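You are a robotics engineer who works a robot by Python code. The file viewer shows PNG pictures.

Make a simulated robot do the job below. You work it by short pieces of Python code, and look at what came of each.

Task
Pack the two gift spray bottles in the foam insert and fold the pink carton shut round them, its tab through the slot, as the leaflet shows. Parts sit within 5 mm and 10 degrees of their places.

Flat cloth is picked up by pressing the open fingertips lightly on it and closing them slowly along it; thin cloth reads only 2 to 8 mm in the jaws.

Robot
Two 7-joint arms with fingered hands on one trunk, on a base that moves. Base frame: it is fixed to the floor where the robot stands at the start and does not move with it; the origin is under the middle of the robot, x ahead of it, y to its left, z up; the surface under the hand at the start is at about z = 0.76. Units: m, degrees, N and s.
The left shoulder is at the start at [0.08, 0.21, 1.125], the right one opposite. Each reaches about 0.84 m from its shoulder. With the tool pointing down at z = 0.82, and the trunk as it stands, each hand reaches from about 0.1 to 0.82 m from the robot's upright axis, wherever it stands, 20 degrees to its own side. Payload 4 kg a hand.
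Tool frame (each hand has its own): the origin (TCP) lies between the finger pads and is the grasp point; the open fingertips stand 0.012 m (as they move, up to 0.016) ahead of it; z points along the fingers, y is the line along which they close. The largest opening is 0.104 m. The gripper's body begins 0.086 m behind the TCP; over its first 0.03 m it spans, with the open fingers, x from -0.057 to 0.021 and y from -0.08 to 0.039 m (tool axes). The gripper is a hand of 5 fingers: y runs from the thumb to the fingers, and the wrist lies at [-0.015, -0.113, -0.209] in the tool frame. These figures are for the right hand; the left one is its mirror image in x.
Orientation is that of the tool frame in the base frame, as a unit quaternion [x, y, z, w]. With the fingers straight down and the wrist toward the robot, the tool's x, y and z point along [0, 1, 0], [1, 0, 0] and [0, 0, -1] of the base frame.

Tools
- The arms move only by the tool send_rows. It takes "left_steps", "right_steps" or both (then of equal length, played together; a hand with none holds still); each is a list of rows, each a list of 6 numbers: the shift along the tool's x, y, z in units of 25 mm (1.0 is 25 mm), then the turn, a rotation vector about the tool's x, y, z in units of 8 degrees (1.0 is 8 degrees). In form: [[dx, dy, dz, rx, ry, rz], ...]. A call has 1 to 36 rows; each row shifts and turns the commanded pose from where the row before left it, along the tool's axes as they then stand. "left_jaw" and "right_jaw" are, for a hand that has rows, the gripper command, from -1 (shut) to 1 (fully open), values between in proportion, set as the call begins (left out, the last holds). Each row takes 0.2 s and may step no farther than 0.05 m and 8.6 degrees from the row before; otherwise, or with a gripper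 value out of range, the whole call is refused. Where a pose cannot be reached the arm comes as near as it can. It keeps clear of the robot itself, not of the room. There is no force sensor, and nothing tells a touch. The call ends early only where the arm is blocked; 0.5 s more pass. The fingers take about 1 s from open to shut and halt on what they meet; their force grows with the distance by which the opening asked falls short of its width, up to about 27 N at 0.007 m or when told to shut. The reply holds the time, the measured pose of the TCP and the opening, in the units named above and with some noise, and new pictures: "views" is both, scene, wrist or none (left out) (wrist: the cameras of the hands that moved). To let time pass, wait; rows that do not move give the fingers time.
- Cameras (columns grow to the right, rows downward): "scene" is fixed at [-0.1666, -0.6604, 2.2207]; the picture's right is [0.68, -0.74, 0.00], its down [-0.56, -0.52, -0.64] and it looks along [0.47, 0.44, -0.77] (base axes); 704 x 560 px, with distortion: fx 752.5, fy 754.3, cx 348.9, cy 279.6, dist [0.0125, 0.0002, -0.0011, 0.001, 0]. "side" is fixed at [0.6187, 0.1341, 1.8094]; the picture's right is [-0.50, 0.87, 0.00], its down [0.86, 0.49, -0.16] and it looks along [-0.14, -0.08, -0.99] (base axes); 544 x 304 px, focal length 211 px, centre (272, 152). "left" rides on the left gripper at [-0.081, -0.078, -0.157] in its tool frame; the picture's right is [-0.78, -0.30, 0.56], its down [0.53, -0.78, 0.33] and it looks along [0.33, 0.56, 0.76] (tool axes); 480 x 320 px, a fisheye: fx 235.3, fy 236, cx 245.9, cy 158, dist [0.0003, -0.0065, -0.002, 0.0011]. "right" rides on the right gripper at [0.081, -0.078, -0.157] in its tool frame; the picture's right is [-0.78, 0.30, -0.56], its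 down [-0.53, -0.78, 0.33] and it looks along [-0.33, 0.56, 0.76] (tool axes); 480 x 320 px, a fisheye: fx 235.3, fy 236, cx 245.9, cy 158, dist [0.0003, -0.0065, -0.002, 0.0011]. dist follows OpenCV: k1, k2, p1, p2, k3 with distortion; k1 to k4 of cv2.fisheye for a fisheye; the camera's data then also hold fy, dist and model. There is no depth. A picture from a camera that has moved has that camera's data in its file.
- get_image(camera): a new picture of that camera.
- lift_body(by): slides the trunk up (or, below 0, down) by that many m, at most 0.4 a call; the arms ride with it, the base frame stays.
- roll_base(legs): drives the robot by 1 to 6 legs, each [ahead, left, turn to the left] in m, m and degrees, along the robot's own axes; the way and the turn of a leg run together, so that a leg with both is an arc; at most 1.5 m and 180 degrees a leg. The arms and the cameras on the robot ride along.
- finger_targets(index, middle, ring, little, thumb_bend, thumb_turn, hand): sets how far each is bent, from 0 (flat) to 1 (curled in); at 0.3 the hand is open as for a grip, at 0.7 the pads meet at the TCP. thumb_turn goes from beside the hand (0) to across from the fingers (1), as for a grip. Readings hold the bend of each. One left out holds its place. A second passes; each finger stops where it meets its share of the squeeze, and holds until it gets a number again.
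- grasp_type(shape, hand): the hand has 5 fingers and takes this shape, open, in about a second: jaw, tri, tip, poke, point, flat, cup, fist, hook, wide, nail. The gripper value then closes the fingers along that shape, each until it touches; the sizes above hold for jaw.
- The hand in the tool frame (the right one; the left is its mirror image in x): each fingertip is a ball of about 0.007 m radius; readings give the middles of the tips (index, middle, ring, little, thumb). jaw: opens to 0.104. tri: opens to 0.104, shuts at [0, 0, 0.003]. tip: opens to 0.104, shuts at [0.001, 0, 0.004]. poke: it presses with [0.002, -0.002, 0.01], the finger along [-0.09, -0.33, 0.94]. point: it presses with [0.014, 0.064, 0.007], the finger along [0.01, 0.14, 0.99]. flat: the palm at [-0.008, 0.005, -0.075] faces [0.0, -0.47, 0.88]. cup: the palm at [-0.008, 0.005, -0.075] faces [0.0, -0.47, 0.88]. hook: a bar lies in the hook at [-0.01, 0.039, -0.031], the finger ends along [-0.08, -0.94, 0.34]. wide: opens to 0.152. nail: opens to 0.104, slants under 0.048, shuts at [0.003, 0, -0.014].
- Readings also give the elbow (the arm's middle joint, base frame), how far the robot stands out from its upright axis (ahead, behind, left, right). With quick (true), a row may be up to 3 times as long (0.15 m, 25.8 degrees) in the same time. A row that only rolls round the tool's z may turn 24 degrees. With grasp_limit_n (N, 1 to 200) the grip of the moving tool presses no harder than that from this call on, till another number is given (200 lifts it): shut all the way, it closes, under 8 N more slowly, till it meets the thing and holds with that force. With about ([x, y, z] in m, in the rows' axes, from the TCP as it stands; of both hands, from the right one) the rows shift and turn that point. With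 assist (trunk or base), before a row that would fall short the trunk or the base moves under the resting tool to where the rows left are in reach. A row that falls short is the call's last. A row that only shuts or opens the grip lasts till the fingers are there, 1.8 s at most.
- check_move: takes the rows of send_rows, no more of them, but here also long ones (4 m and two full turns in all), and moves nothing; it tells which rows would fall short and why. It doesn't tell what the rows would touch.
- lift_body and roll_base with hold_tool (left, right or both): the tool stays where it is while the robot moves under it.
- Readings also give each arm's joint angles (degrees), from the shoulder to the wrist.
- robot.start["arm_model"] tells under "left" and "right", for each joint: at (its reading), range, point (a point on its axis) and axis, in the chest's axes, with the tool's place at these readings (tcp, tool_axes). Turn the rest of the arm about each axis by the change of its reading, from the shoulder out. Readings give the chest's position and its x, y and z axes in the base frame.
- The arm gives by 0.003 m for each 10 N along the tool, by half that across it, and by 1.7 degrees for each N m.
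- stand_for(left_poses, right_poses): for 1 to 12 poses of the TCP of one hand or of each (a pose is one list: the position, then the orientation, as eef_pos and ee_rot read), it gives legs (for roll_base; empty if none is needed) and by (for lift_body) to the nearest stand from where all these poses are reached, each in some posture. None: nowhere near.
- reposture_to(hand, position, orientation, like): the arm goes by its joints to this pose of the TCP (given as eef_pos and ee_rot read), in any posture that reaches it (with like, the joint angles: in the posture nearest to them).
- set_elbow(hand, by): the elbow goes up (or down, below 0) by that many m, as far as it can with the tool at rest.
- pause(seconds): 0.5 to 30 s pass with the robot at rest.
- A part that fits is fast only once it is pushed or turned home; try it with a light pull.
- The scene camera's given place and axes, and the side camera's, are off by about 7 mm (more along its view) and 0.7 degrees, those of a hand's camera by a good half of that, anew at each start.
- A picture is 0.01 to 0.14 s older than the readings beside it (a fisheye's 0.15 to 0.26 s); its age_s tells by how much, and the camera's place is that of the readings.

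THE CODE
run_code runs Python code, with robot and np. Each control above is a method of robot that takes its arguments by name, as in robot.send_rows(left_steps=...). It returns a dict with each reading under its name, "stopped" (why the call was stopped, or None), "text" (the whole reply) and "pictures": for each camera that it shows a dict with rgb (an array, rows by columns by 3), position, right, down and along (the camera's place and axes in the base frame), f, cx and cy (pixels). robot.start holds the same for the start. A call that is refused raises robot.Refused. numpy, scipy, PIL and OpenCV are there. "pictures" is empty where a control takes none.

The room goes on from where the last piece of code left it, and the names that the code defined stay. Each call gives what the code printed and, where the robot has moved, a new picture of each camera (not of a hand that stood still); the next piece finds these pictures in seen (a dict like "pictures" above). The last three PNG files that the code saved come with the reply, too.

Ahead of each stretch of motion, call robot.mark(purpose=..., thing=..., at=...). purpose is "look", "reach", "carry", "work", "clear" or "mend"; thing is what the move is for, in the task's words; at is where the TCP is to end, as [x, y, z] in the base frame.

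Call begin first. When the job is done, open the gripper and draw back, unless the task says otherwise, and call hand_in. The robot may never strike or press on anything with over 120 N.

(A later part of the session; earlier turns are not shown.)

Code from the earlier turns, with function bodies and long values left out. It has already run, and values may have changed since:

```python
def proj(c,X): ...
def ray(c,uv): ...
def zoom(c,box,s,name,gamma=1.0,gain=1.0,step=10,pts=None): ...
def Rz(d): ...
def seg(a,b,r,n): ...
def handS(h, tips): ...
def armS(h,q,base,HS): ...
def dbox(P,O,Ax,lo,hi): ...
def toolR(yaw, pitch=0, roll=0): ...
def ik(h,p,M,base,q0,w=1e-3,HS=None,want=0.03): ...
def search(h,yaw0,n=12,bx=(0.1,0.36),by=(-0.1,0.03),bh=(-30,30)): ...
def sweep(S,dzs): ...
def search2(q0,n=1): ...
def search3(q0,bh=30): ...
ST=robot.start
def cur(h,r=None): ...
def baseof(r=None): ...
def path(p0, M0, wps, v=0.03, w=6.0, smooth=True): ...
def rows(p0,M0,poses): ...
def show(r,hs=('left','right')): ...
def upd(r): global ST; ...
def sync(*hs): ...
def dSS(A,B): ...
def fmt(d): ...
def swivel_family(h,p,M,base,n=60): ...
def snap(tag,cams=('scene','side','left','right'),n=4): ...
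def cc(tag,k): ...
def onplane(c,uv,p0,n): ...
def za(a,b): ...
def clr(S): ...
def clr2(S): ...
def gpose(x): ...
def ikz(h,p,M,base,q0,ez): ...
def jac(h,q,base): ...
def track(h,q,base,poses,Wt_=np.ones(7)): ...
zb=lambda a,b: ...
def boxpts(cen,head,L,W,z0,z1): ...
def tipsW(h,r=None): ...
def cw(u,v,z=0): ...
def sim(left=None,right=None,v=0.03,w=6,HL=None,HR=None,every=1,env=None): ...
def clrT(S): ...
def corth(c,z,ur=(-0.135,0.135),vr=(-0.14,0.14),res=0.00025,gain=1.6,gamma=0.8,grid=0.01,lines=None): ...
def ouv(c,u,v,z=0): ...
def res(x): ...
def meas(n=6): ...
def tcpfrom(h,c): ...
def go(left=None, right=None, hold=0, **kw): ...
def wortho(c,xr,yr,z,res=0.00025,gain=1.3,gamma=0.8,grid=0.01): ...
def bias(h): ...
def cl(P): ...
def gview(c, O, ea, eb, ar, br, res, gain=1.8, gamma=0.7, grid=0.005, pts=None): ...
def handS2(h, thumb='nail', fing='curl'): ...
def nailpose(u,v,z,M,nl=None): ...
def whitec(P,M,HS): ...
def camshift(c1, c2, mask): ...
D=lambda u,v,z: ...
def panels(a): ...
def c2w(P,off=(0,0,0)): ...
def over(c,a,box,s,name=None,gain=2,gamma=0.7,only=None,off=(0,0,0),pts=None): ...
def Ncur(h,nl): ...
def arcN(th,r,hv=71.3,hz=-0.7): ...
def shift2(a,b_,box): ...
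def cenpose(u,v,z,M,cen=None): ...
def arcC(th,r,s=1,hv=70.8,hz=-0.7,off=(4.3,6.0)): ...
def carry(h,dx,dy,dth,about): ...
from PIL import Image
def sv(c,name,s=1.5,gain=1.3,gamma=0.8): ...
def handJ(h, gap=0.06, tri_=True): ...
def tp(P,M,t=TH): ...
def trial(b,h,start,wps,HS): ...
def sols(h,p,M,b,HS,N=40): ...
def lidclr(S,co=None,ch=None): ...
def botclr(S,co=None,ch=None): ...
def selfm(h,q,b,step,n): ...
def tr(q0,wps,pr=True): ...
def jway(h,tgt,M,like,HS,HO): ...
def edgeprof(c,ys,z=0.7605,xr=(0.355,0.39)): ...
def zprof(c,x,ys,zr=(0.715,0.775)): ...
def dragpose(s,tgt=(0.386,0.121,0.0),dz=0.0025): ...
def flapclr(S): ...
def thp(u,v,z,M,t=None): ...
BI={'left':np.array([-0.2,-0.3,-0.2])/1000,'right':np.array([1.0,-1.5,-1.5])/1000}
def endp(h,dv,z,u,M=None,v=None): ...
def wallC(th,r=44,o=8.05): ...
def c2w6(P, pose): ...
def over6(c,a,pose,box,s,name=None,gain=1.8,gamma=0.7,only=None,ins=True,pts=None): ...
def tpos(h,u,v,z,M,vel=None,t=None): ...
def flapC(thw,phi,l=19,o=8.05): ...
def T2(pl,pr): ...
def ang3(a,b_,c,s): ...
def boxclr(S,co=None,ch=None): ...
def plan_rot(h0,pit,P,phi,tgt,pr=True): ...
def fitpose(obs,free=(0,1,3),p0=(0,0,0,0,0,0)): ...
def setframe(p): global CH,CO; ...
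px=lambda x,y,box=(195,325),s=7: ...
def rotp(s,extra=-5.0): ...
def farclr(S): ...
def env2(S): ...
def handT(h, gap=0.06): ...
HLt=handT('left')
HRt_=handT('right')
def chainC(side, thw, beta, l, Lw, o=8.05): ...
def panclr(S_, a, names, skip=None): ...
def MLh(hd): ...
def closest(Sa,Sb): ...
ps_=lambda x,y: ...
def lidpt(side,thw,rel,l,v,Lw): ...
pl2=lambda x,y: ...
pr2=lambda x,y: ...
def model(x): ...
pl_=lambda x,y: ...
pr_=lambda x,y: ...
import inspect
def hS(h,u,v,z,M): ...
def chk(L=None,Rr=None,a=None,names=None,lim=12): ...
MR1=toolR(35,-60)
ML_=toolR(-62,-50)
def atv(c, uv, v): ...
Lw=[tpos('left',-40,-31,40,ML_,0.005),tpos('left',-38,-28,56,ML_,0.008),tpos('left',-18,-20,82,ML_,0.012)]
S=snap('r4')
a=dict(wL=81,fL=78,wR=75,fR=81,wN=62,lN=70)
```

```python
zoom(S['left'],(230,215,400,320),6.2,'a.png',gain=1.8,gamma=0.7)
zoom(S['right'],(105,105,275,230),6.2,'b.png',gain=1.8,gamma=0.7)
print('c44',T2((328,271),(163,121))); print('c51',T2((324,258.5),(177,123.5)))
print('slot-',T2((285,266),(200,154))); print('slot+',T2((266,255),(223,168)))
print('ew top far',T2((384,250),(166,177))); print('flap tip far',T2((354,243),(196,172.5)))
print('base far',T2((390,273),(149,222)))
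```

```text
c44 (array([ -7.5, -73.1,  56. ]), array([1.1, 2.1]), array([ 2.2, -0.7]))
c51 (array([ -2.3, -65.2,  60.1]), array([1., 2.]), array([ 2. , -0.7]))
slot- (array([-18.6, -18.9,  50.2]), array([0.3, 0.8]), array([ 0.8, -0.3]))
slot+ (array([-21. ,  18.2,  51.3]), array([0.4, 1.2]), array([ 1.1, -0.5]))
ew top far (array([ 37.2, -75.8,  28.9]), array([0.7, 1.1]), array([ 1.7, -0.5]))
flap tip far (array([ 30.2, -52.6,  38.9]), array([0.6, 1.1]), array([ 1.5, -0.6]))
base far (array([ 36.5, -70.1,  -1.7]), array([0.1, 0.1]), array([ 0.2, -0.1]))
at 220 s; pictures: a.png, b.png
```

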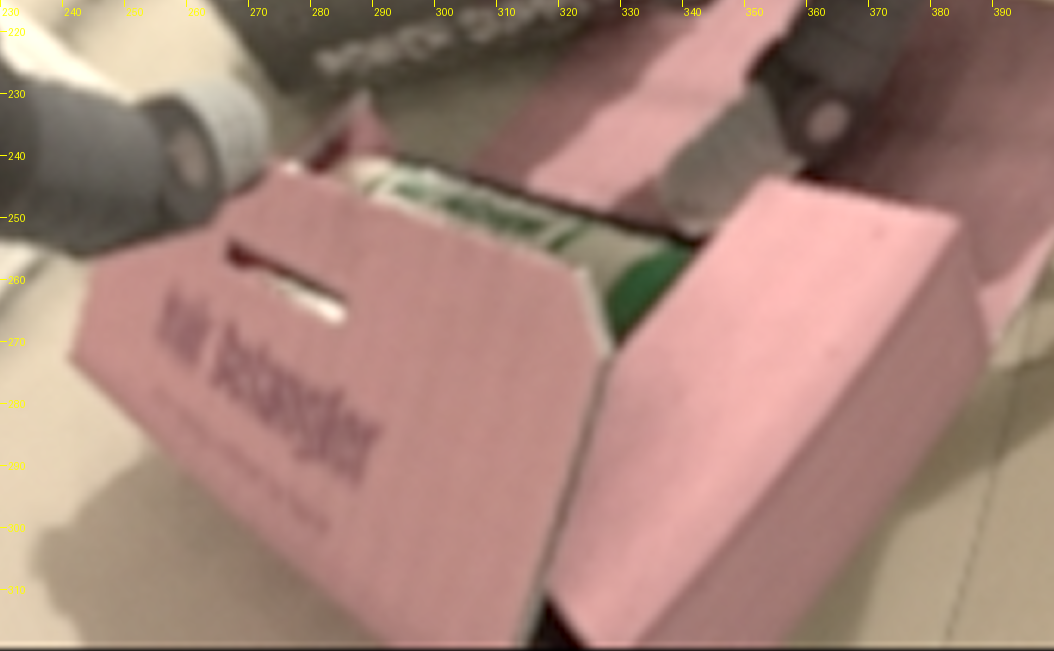

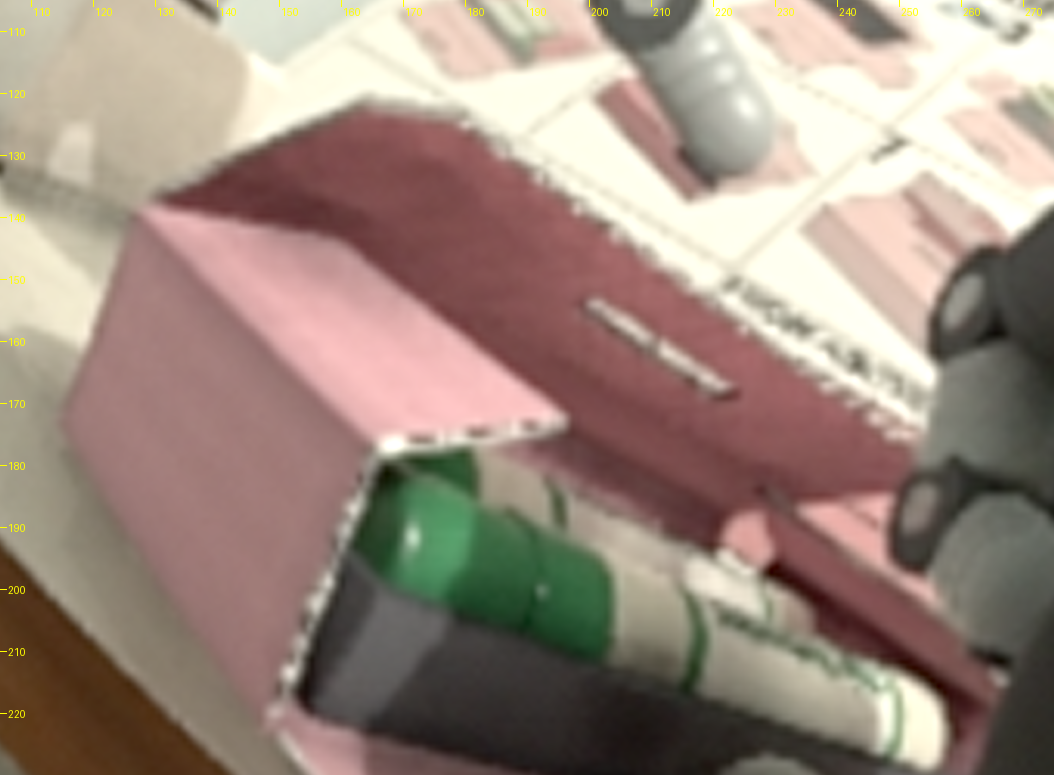

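```python
ML2=toolR(-66,-46)
Lw=[tpos('left',2,-11,76,ML2,0.010),tpos('left',5,-9,65,ML2,0.006),tpos('left',-2,-9,52,ML2,0.004),tpos('left',-7,-9,44,ML2,0.003)]
sim(Lw,None,HL=HLt,HR=HRt_)
chk((4,-9,63,ML2),(46,-6,7.7,MR1),dict(wL=81,fL=78,wR=77,fR=81,wN=67,lN=76))
chk((-8,-9,43,ML2),(46,-6,7.7,MR1),dict(wL=81,fL=85,wR=77,fR=85,wN=33,lN=119))
```

```text
left q [  9.   2.  -2.  83.  84. -78. -93.] err 0.0 elbow [0.047 0.207 0.902] {'white': 0.069, 'table': 0.034}
right q [-77. -23.  21.  82.  45.  43. -30.] err 0.0 elbow [ 0.073 -0.341  0.933] {'power': 0.018, 'table': -0.007}
13 rows; between arms 0.017 at end 0.02
l {'lN': 2.9} {'box': 14} | r {'wF': 4.5, 'lF': 7.9} {'power': 18, 'table': 1, 'lid': 6, 'box': 5, 'far': 1} | hands (np.float64(0.021), array([ 14.,  -8., 117.]), array([35., -9., 85.]))
l {'lN': 1.4} {'box': -6} | r {'wF': 4.5, 'lF': 7.9} {'power': 18, 'table': 1, 'lid': 6, 'box': 5, 'far': 1} | hands (np.float64(0.018), array([  6.,  -3., 103.]), array([35., -9., 85.]))
at 220 s; pictures: none, as the robot has not moved
```

```python
robot.mark(purpose='work',thing='slot lid of the pink carton: fold its crease past square',at=Lw[-1][0].round(3).tolist())
go(left=Lw,hold=2,quiet=True)
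print('tips',cl(tipsW('left')[4]).round(1),cl(tipsW('right')[4]).round(1),ST['left_fingertips'][4])
S=snap('r5')
a=dict(wL=81,fL=78,wR=77,fR=81,wN=45,lN=108)
over6(S['left'],a,[1,0,0,-1.5,0,0],(190,130,420,320),4.5,'a.png',ins=False,only=['wN','lN','lN1','wF','lF','tab','wR'])
over6(S['right'],a,[1,0,0,-1.5,0,0],(80,80,330,270),4.2,'b.png',ins=False,only=['wN','lN','lN1','wF','lF','tab','wR'])
```

```text
left 15 rows; err mm [ 0.3 -0.8  4.8] deg [-0.   0.2  0. ]
tips [-3.4 -7.2 48.4] [44.1 -5.8  7.5] [-0.002, -0.0348, 0.0026]
at 223 s; pictures: scene, left, side, a.png, b.png
```

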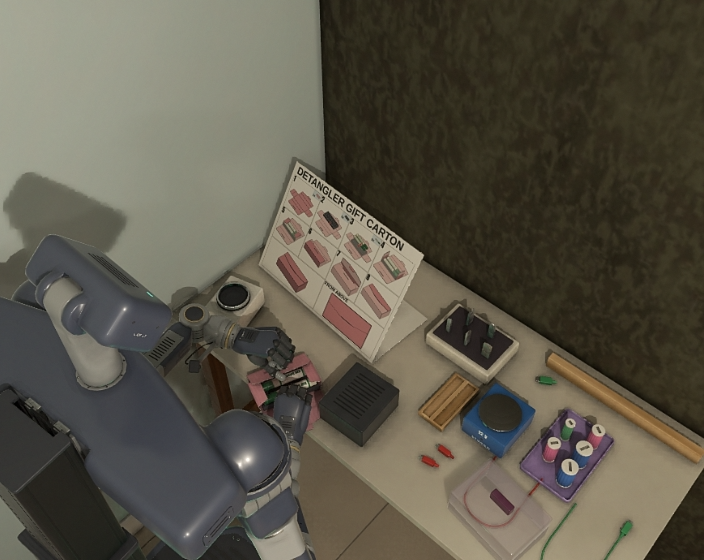

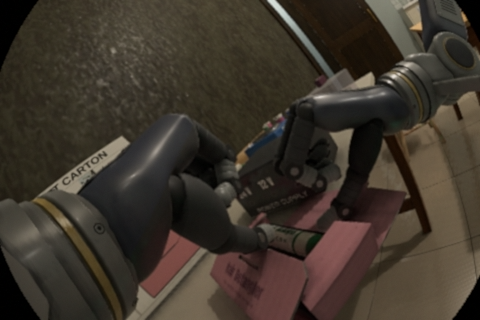

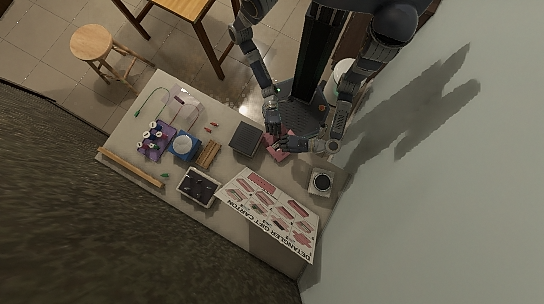

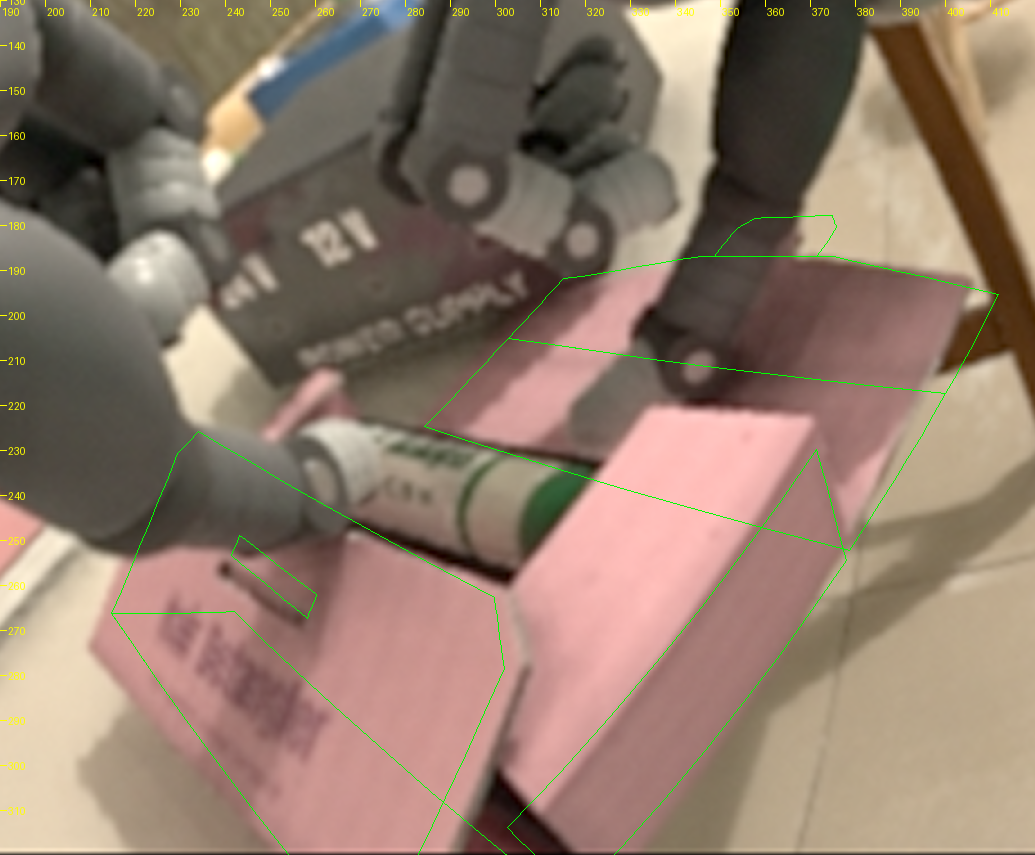

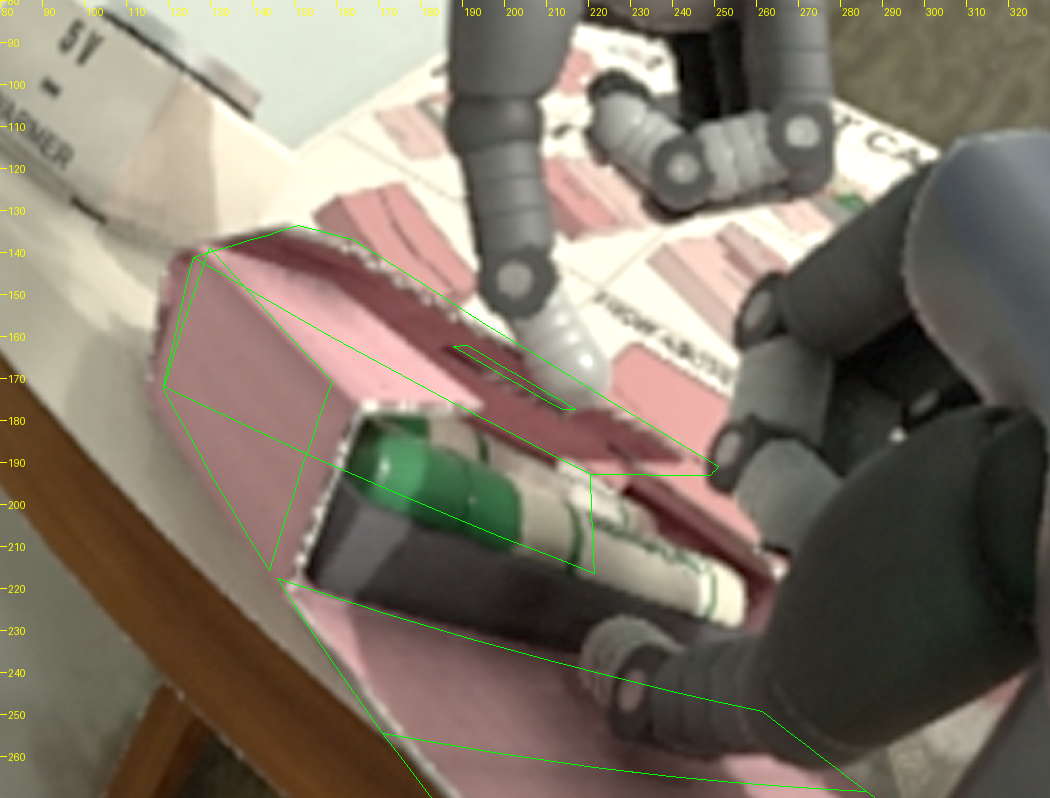

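```python
zoom(S['left'],(200,215,380,320),5.8,'a.png',gain=1.8,gamma=0.7)
zoom(S['right'],(105,115,275,230),6.2,'b.png',gain=1.8,gamma=0.7)
print('c44',T2((307,277),(146,134))); print('c51',T2((303,260),(160,138)))
print('slot-',T2((257,268),(185,162))); print('slot+',T2((239,256),(214,180)))
print('ew top far',T2((370.5,222.5),(166,177))); print('base far',T2((377,250),(149,222)))
def ik2(P,Lw=32,Ll=51.5):
    d=np.array([P[0]+35.2,P[1]+0.7]); r=np.hypot(*d); rel=np.degrees(np.arccos((r*r-Lw*Lw-Ll*Ll)/(2*Lw*Ll)))
    th=180-np.degrees(np.arctan2(d[1],d[0]))-np.degrees(np.arctan2(Ll*np.sin(np.radians(rel)),Lw+Ll*np.cos(np.radians(rel)))); return round(th,1),round(rel,1)
for P in[(-12,46),(-14,44),(-16,42),(-18,41)]: print(P,ik2(P))
```

```text
c44 (array([-17.7, -74.3,  40.8]), array([1.5, 2.1]), array([ 1.9, -0.6]))
c51 (array([-10.9, -65.7,  44.5]), array([1.6, 2.4]), array([ 2.1, -0.8]))
slot- (array([-29.4, -20.1,  36.8]), array([0.8, 1.4]), array([ 1.2, -0.5]))
slot+ (array([-29.8,  24.3,  34.4]), array([-0. , -0.1]), array([-0.1,  0. ]))
ew top far (array([ 37.3, -76.1,  28.7]), array([0.7, 0.9]), array([ 1.2, -0.4]))
base far (array([ 36.2, -69.5,  -1.6]), array([0.5, 0.6]), array([ 1. , -0.3]))
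(-12, 46) (np.float64(45.5), np.float64(106.9))
(-14, 44) (np.float64(40.4), np.float64(111.9))
(-16, 42) (np.float64(35.1), np.float64(116.8))
(-18, 41) (np.float64(30.5), np.float64(119.9))
at 223 s; pictures: a.png, b.png
```

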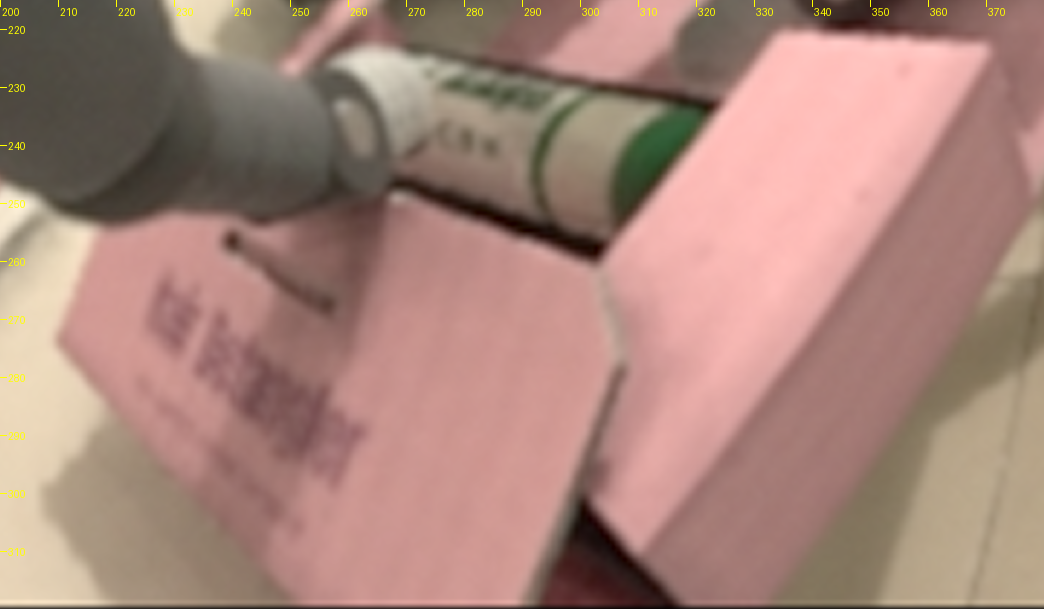

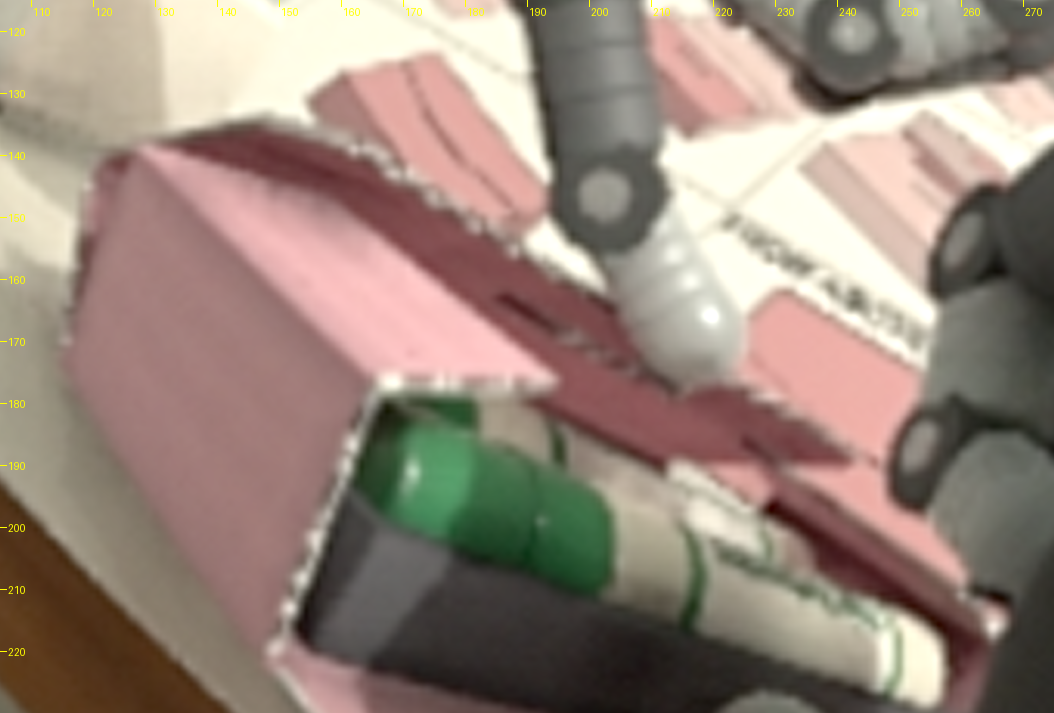

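```python
aR=dict(wL=81,fL=78,wR=77,fR=81,wN=54,lN=94)
def tabC(psi,R_=13,C=(106.3,-0.7)):
    ang=np.radians(psi-np.degrees(np.arcsin(8.05/R_))); return C[0]+R_*np.cos(ang),C[1]+R_*np.sin(ang)
res=[]
import itertools
for ly,lp,lr in itertools.product([-75,-65,-55,-45],[-75,-66,-58,-50],[-20,0,20]):
    Sl=hS('left',84,0,7.7,toolR(ly,lp,lr)); pc=panclr(Sl,aR,['wR','fR','wN','lN','fL'])
    pf=panclr(Sl,aR,['wF','lF'],skip=[76,77,78,79,80]); cb=min(min(pc.values()),min(pf.values())+5); e=clrT(Sl)
    if cb<4: continue
    for ry,rp,rr in itertools.product([25,35,45,55],[-85,-76,-68],[-20,0,20]):
        dm=9; pw=9
        for psi in(0,70,140):
            u,z=tabC(psi); Sr=hS('right',u,-7,z,toolR(ry,rp,rr)); dm=min(dm,dSS(Sl,Sr)); pw=min(pw,clrT(Sr)['power'])
        res.append((round(min(dm*1000,pw*1000-3,cb+2,e['power']*1000-3),1),(ly,lp,lr),(ry,rp,rr),round(dm*1000,1),round(pw*1000,1),cb))
res.sort(reverse=True)
for r in res[:25]: print(r)
```

```text
(np.float64(7.7), (-65, -50, 0), (45, -85, 20), np.float64(7.7), np.float64(18.8), 5.8)
(np.float64(7.6), (-55, -50, 0), (45, -85, 20), np.float64(7.6), np.float64(18.8), 13.9)
(np.float64(7.6), (-75, -58, 20), (45, -85, 20), np.float64(7.6), np.float64(18.8), 7.7)
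(np.float64(7.5), (-45, -58, 0), (45, -76, 20), np.float64(7.5), np.float64(12.1), 9.9)
(np.float64(7.5), (-45, -58, 0), (45, -85, 20), np.float64(7.5), np.float64(18.8), 9.9)
(np.float64(7.5), (-55, -50, 0), (55, -76, 0), np.float64(7.5), np.float64(23.9), 13.9)
(np.float64(7.5), (-55, -50, 0), (55, -85, 0), np.float64(7.5), np.float64(29.6), 13.9)
(np.float64(7.5), (-55, -50, 0), (35, -85, 20), np.float64(7.5), np.float64(28.3), 13.9)
(np.float64(7.5), (-65, -50, 0), (55, -85, 0), np.float64(7.5), np.float64(29.6), 5.8)
(np.float64(7.5), (-65, -50, 0), (35, -85, 20), np.float64(7.5), np.float64(28.3), 5.8)
(np.float64(7.5), (-75, -58, 20), (35, -85, 20), np.float64(7.5), np.float64(28.3), 7.7)
(np.float64(7.4), (-45, -50, 0), (45, -85, 20), np.float64(7.4), np.float64(18.8), 19.9)
(np.float64(7.4), (-65, -50, 0), (45, -85, 0), np.float64(7.4), np.float64(39.3), 5.8)
(np.float64(7.4), (-65, -50, 0), (25, -85, 20), np.float64(7.4), np.float64(38.1), 5.8)
(np.float64(7.4), (-75, -58, 20), (55, -85, 0), np.float64(7.4), np.float64(29.6), 7.7)
(np.float64(7.3), (-45, -58, 0), (55, -76, 0), np.float64(7.3), np.float64(23.9), 9.9)
(np.float64(7.3), (-45, -58, 0), (55, -85, 0), np.float64(7.3), np.float64(29.6), 9.9)
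(np.float64(7.3), (-45, -58, 0), (35, -76, 20), np.float64(7.3), np.float64(20.2), 9.9)
(np.float64(7.3), (-45, -58, 0), (35, -85, 20), np.float64(7.3), np.float64(28.3), 9.9)
(np.float64(7.3), (-55, -50, 0), (45, -76, 0), np.float64(7.3), np.float64(32.5), 13.9)
(np.float64(7.3), (-55, -50, 0), (45, -85, 0), np.float64(7.3), np.float64(39.3), 13.9)
(np.float64(7.3), (-55, -50, 0), (25, -76, 20), np.float64(7.3), np.float64(29.1), 13.9)
(np.float64(7.3), (-55, -50, 0), (25, -85, 20), np.float64(7.3), np.float64(38.1), 13.9)
(np.float64(7.3), (-75, -58, 20), (45, -85, 0), np.float64(7.3), np.float64(39.3), 7.7)
(np.float64(7.3), (-75, -58, 20), (25, -85, 20), np.float64(7.3), np.float64(38.1), 7.7)
at 223 s; pictures: none, as the robot has not moved
```

```python
ML3=toolR(-55,-52); MR3=toolR(45,-78)
Lw=[tpos('left',-12,-9,40,ML2,0.0025)]
Lw2=[tpos('left',-3,-9,51,ML2,0.005),tpos('left',10,-8,61,ML2,0.008),tpos('left',14,-8,63,ML2,0.002),tpos('left',52,-4,58,ML3,0.013),tpos('left',80,0,28,ML3,0.012),tpos('left',84,0,15,ML3,0.007)]
Rw2=[tpos('right',48,-8,1,MR1,0.01),tpos('right',48,-8,1.01,MR1,0.01),tpos('right',48,-8,1.02,MR1,0.01),tpos('right',52,-8,14,MR1,0.007),tpos('right',95,-10,22,toolR(40,-69),0.016),tpos('right',132,-9,14,MR3,0.014),tpos('right',134,-8,-4,MR3,0.008)]
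q=sim(Lw+Lw2,[tpos('right',48,-8,1,MR1,0.01)]*3+Rw2,HL=HLt,HR=HRt_)
print(np.array(q['right']).round(0)[::3])
```

```text
left q [   4.  -12.  -14.   85.   99.  -52. -111.] err 0.0 elbow [-0.024  0.201  0.912] {'white': 0.064, 'power': 0.02, 'table': 0.005}
right q [-88. -32.  24.  64.  31.  79.  -7.] err 0.0 elbow [ 0.101 -0.383  0.957] {'power': 0.014, 'table': -0.007}
21 rows; between arms 0.013 at end 0.038
[[-77. -23.  22.  82.  45.  43. -30.]
 [-77. -23.  22.  82.  45.  43. -30.]
 [-77. -24.  21.  83.  45.  42. -31.]
 [-80. -28.  22.  84.  41.  48. -25.]
 [-83. -34.  21.  79.  36.  62. -16.]
 [-87. -34.  23.  70.  32.  76.  -8.]
 [-88. -32.  24.  64.  31.  79.  -7.]]
at 223 s; pictures: none, as the robot has not moved
```

```python
go(left=Lw,hold=1,quiet=True)
print('tips',cl(tipsW('left')[4]).round(1),cl(tipsW('right')[4]).round(1),ST['left_fingertips'][4])
S=snap('r6',n=2)
I1=zoom(S['left'],(200,200,380,320),4,None,gain=1.8,gamma=0.7); I2=zoom(S['right'],(105,115,285,235),4,None,gain=1.8,gamma=0.7)
I=Image.new('RGB',(1440,480)); I.paste(I1,(0,0)); I.paste(I2,(720,0)); I.save('c.png'); S6=S
robot.mark(purpose='reach',thing='tab of the pink carton',at=Rw2[-1][0].round(3).tolist())
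go(left=Lw2,right=Rw2,hold=2,quiet=True)
print('tips',cl(tipsW('left')[4]).round(1),cl(tipsW('right')[4]).round(1))
S=snap('r7')
over6(S['left'],aR,[1,0,0,-1.5,0,0],(190,130,420,320),4.5,'a.png',ins=False,only=['wN','lN','lN1','wF','lF','tab','wR'])
over6(S['right'],aR,[1,0,0,-1.5,0,0],(80,80,330,300),4.2,'b.png',ins=False,only=['wN','lN','lN1','wF','lF','tab','wR'])
```

```text
left 4 rows; err mm [-0.9  0.1  4. ] deg [-0.1  0.3 -0. ]
tips [-7.9 -8.8 43.1] [44.1 -5.7  7.5] [-0.0027, -0.0349, 0.0033]
left 20 rows; err mm [-1.5 -0.8  1.3] deg [-0.   0.2 -0.1]
right 20 rows; err mm [ 0.8 -0.6 -0.6] deg [0.1 0.1 0. ]
tips [85.1 -0.7 13.3] [134.   -6.1  -4.9]
at 228 s; pictures: scene, right, left, side, c.png, a.png, b.png
```

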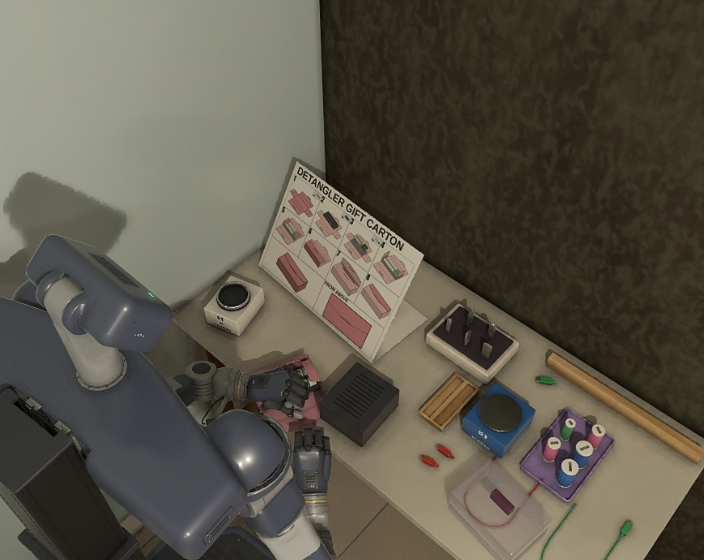

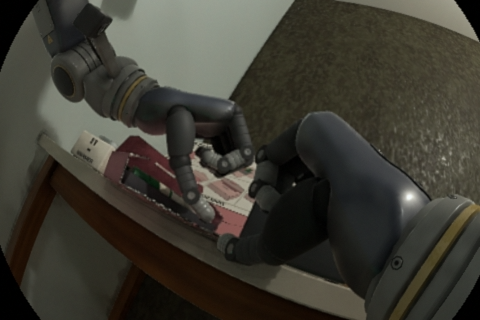

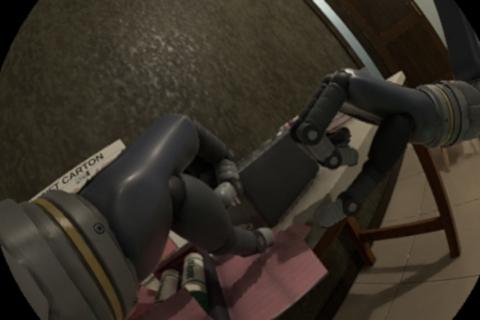

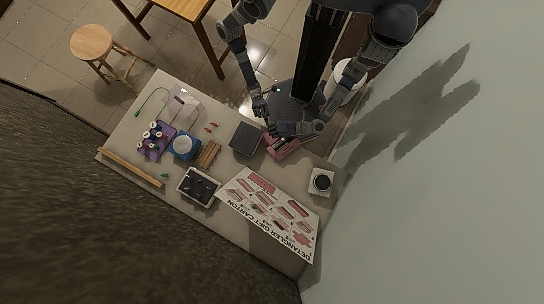

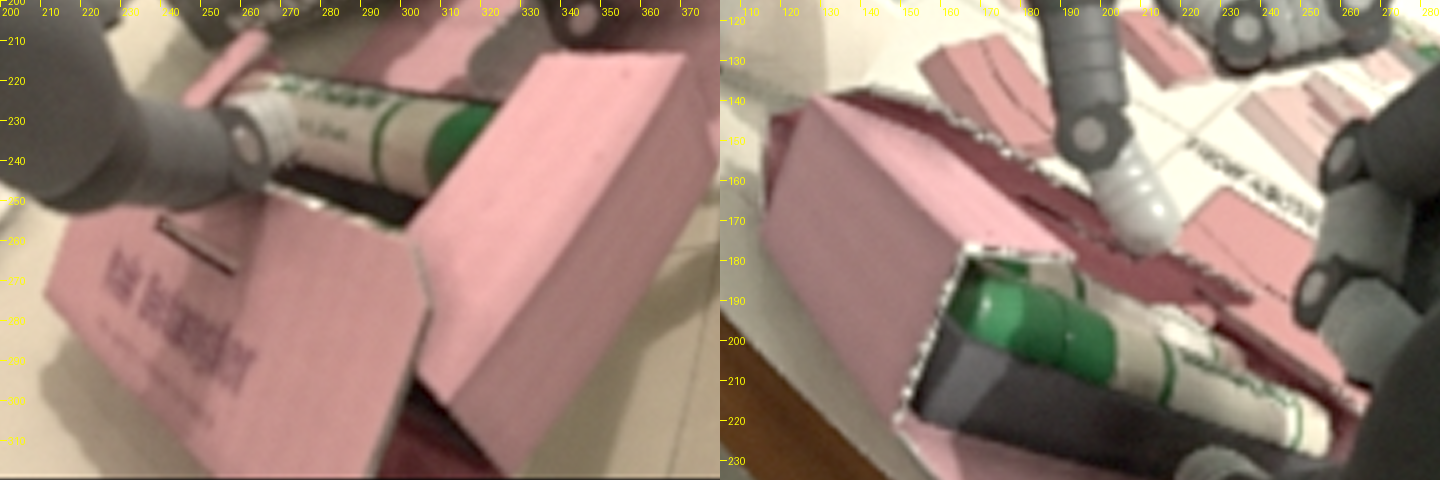

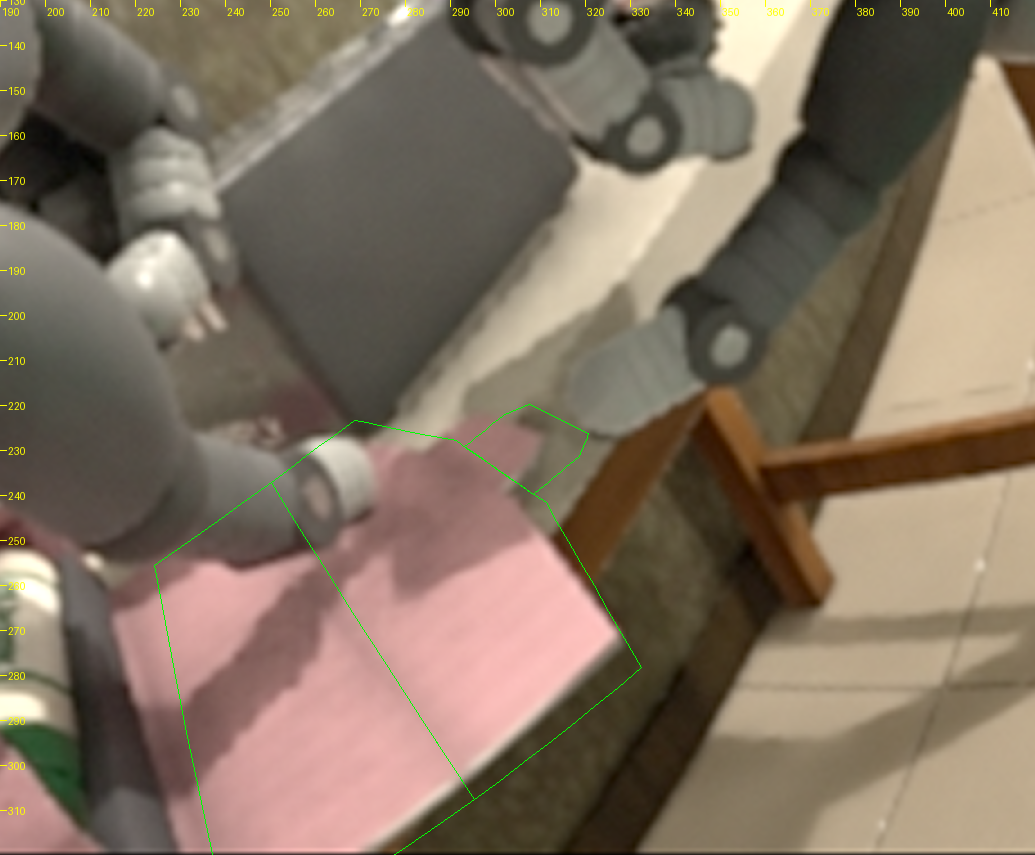

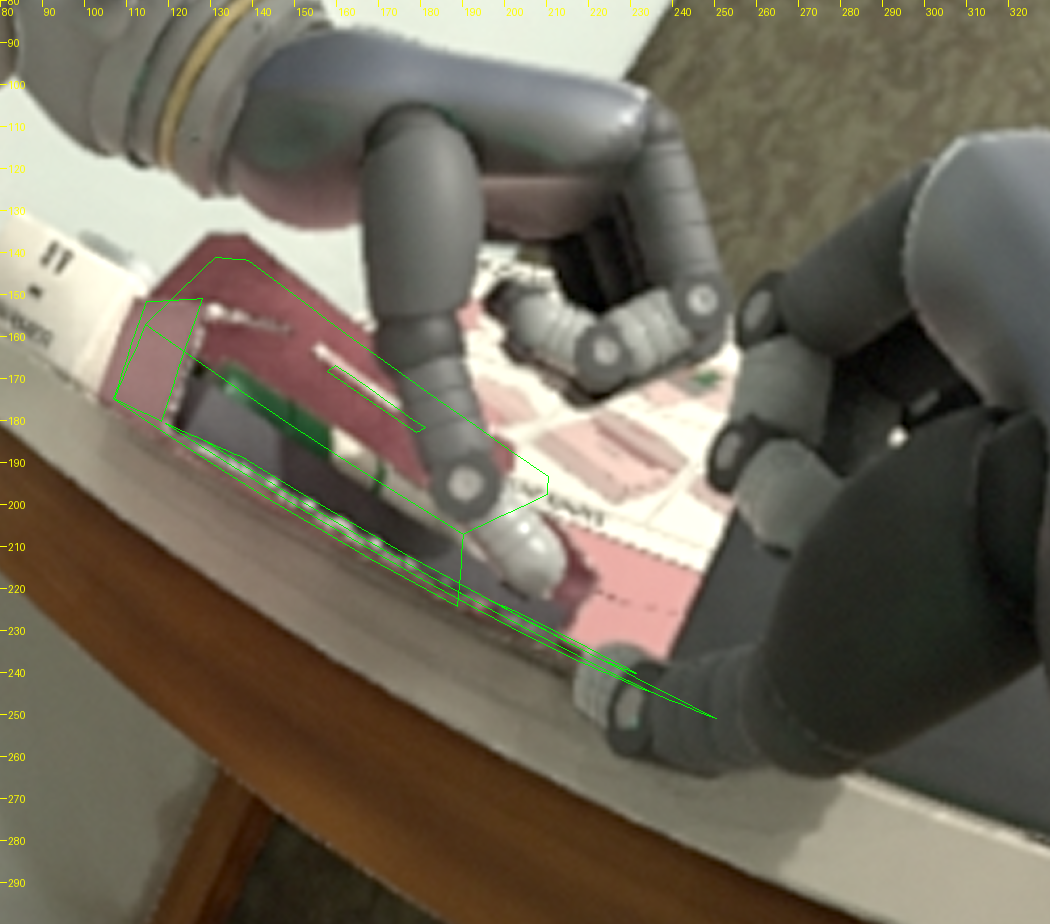

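```python
zoom(S['left'],(255,195,365,300),9.5,'a.png',gain=2.0,gamma=0.7)
def atz(c,uv,z=0):
    o=cl(c['position']); d=cl(np.array(c['position'])+ray(c,uv))-o
    return (o+d*(z-o[2])/d[2]).round(1)
c=S['scene']; p=proj(c,cw(.04,0,0)); box=(p[0]-55,p[1]-55,p[0]+55,p[1]+50)
over6(c,aR,[0,0,0,0,0,0],np.array(box),9,'b.png',ins=False,only=['lN','wF','lF','tab','fL'],gain=1.3,gamma=0.8)
for n,uv in dict(lidR=(327,271),tabroot=(303,239.5),tabtip=(310,227),baseL=(214,266),edge1=(312,250),edge2=(345,217)).items(): print(n,atz(S['left'],uv))
print('right thumb in left cam',proj(S['left'],tipsW('right')[4]),'left thumb in right cam',proj(S['right'],tipsW('left')[4]))
```

```text
lidR [ 95.6 -66.1   0. ]
tabroot [103.9 -15.    0. ]
tabtip [116.  -6.   0.]
baseL [23.8 59.2  0. ]
edge1 [101.  -36.2   0. ]
edge2 [135.4 -32.8   0. ]
right thumb in left cam [328.9496288  217.40771527] left thumb in right cam [205.37107008 212.35627396]
at 228 s; pictures: a.png, b.png
```

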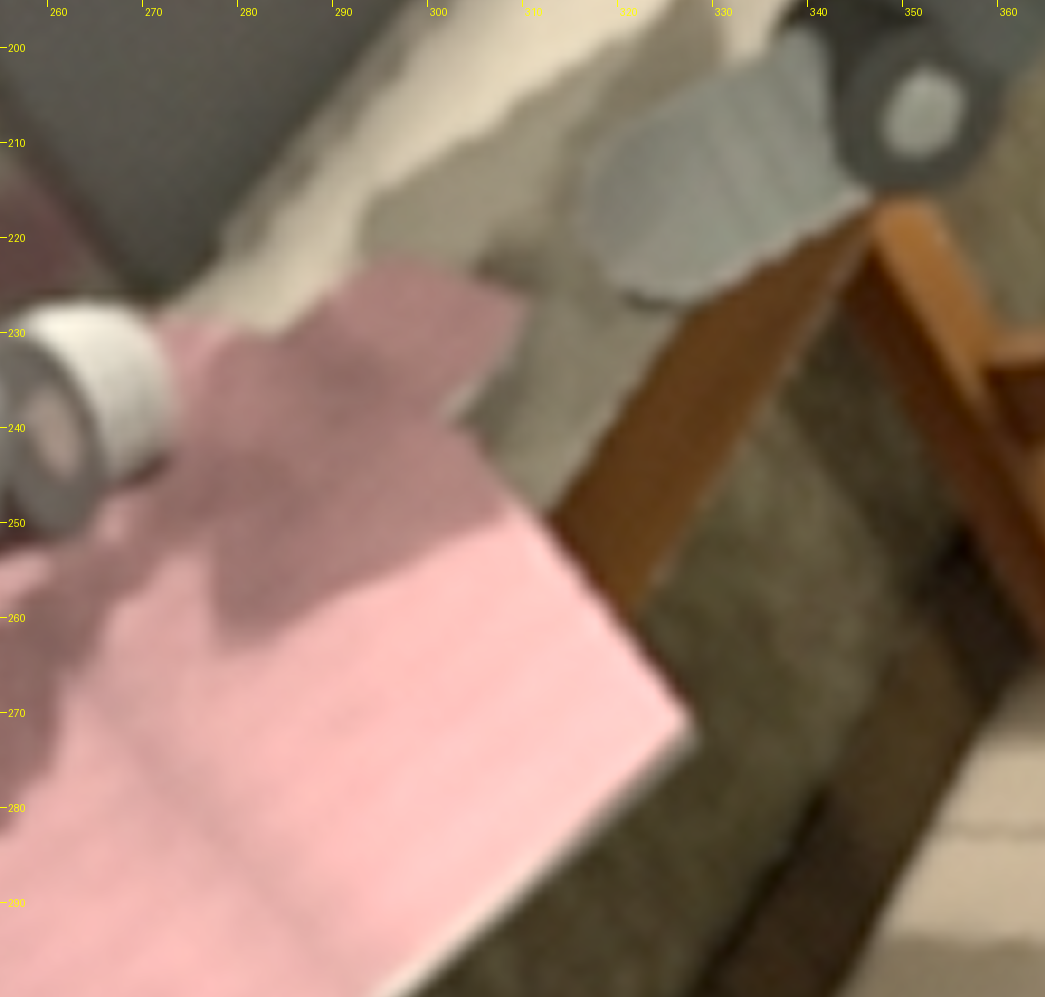

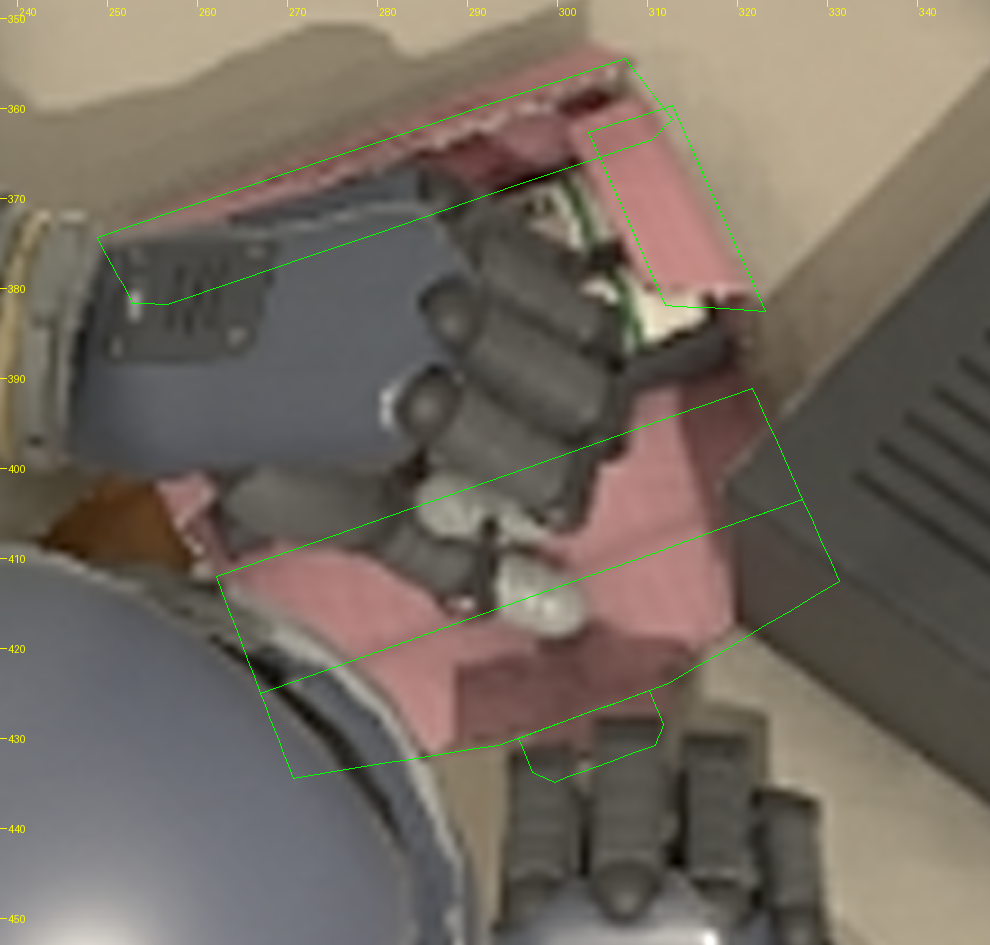

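```python
d=np.array([3.0,0])
for n,uv in dict(lidR=(327.5,270.5),rootR=(302,239.5),tipR=(310,226.5),tipL=(296,222),rootL=(284.5,230),lidL=(273,228)).items(): print(n,atz(S['left'],uv),atz(S['left'],np.array(uv)+d))
E=np.array([[0.369,y,0.7605] for y in np.linspace(-0.12,0.05,20)])
E2=E-[0,0,0.023]
I=zoom(S['left'],(255,165,385,300),8,'a.png',gain=2.6,gamma=0.9,pts=np.vstack([proj(S['left'],E),proj(S['left'],E2)]))
I=zoom(S['right'],(130,170,300,300),6,'b.png',gain=2.4,gamma=0.8,pts=np.vstack([proj(S['right'],E),proj(S['right'],E2)]))
print(tipsW('right')[4])
```

```text
lidR [ 96. -66.   0.] [ 97. -68.   0.]
rootR [103.5 -13.9   0. ] [104.8 -17.2   0. ]
tipR [116.4  -5.3  -0. ] [117.6  -8.9   0. ]
tipL [114.4  21.1   0. ] [115.7  16.6   0. ]
rootL [101.9  23.6   0. ] [103.5  19.1   0. ]
lidL [96.7 46.5  0. ] [98.6 41.3  0. ]
[ 0.35096324 -0.04906949  0.75736537]
at 228 s; pictures: a.png, b.png
```

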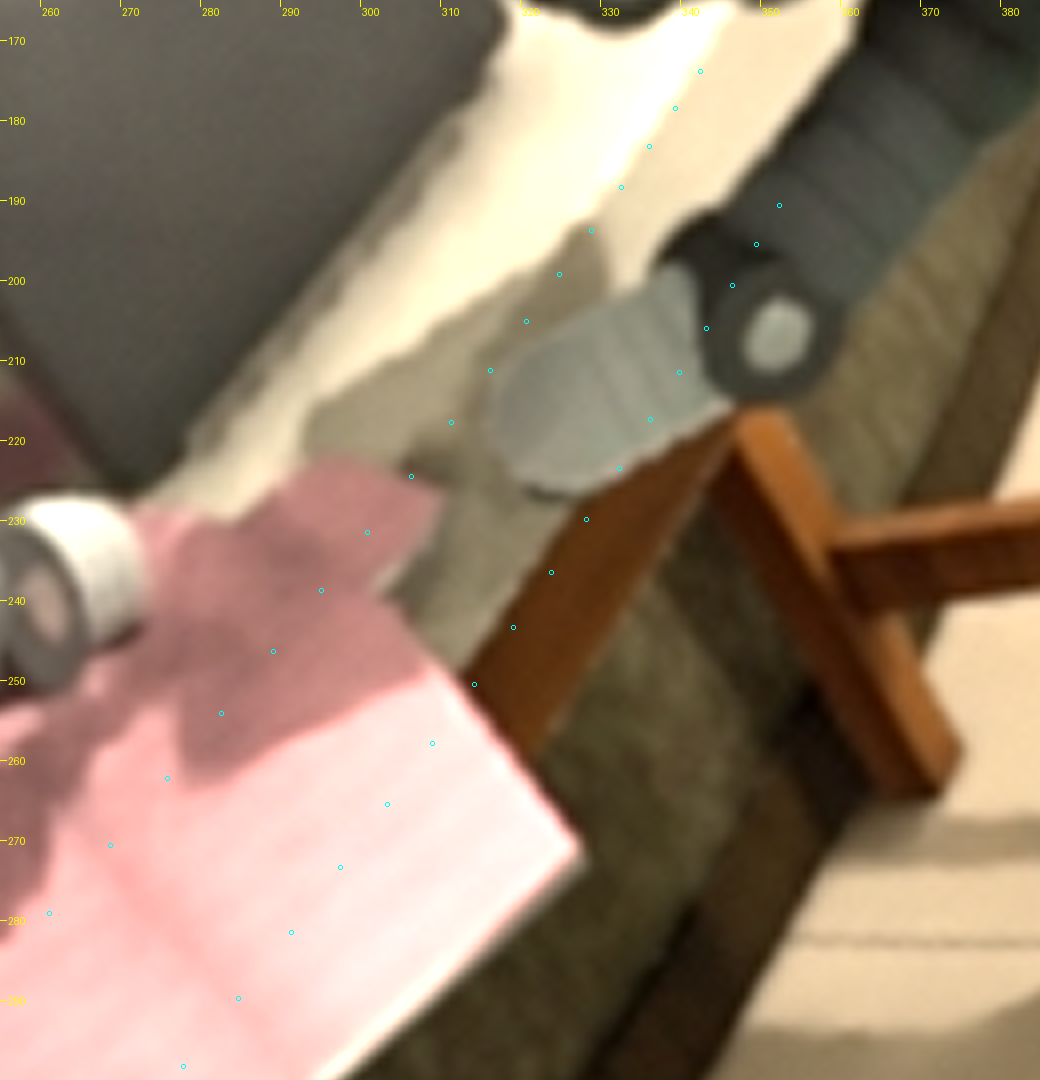

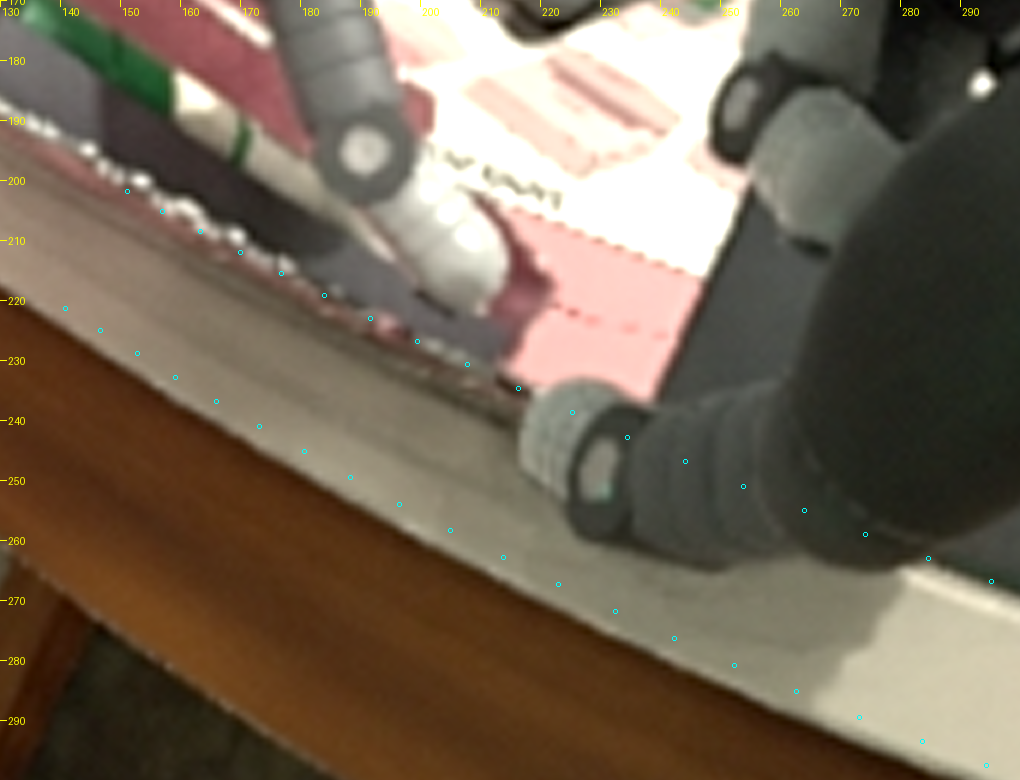

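```python
BI['left']=np.array([-0.001,0.0,0.0015]); BI['right']=np.array([0.0005,-0.0005,-0.0005])
Lw=[tpos('left',82,0,8,ML3,0.004),tpos('left',81.5,-1,0.5,ML3,0.003)]
Rw=[tpos('right',128,-7,-12,MR3,0.005),tpos('right',114.5,-6,-12,MR3,0.005)]
robot.mark(purpose='work',thing='tab of the pink carton: bend it up',at=tpos('right',104,-1,10.5,MR3)[0].round(3).tolist())
Rw+=[tpos('right',115,-6,-7,MR3,0.003),tpos('right',115.8,-6,-2,MR3,0.003),tpos('right',114.8,-5,3.8,MR3,0.003),tpos('right',110.5,-2,8.5,MR3,0.003)]
go(left=Lw,right=Rw,hold=2,quiet=True)
print('tips',cl(tipsW('left')[4]).round(1),cl(tipsW('right')[4]).round(1),ST['left_fingertips'][4],ST['right_fingertips'][4])
S=snap('r8')
zoom(S['left'],(245,185,355,290),9.5,'a.png',gain=2.2,gamma=0.7)
zoom(S['right'],(170,190,270,280),10,'b.png',gain=2.2,gamma=0.7)
```

```text
left 16 rows; err mm [-0.7 -0.2  5.1] deg [-0.   0.1  0. ]
right 16 rows; err mm [-1.5 -0.1  0.5] deg [-0.   0.  -0.1]
tips [81.8  3.1  7.9] [111.7  -3.3   4. ] [0.0007, -0.0329, 0.0034] [-0.0009, -0.0435, 0.0037]
at 231 s; pictures: scene, right, left, side, a.png, b.png
```

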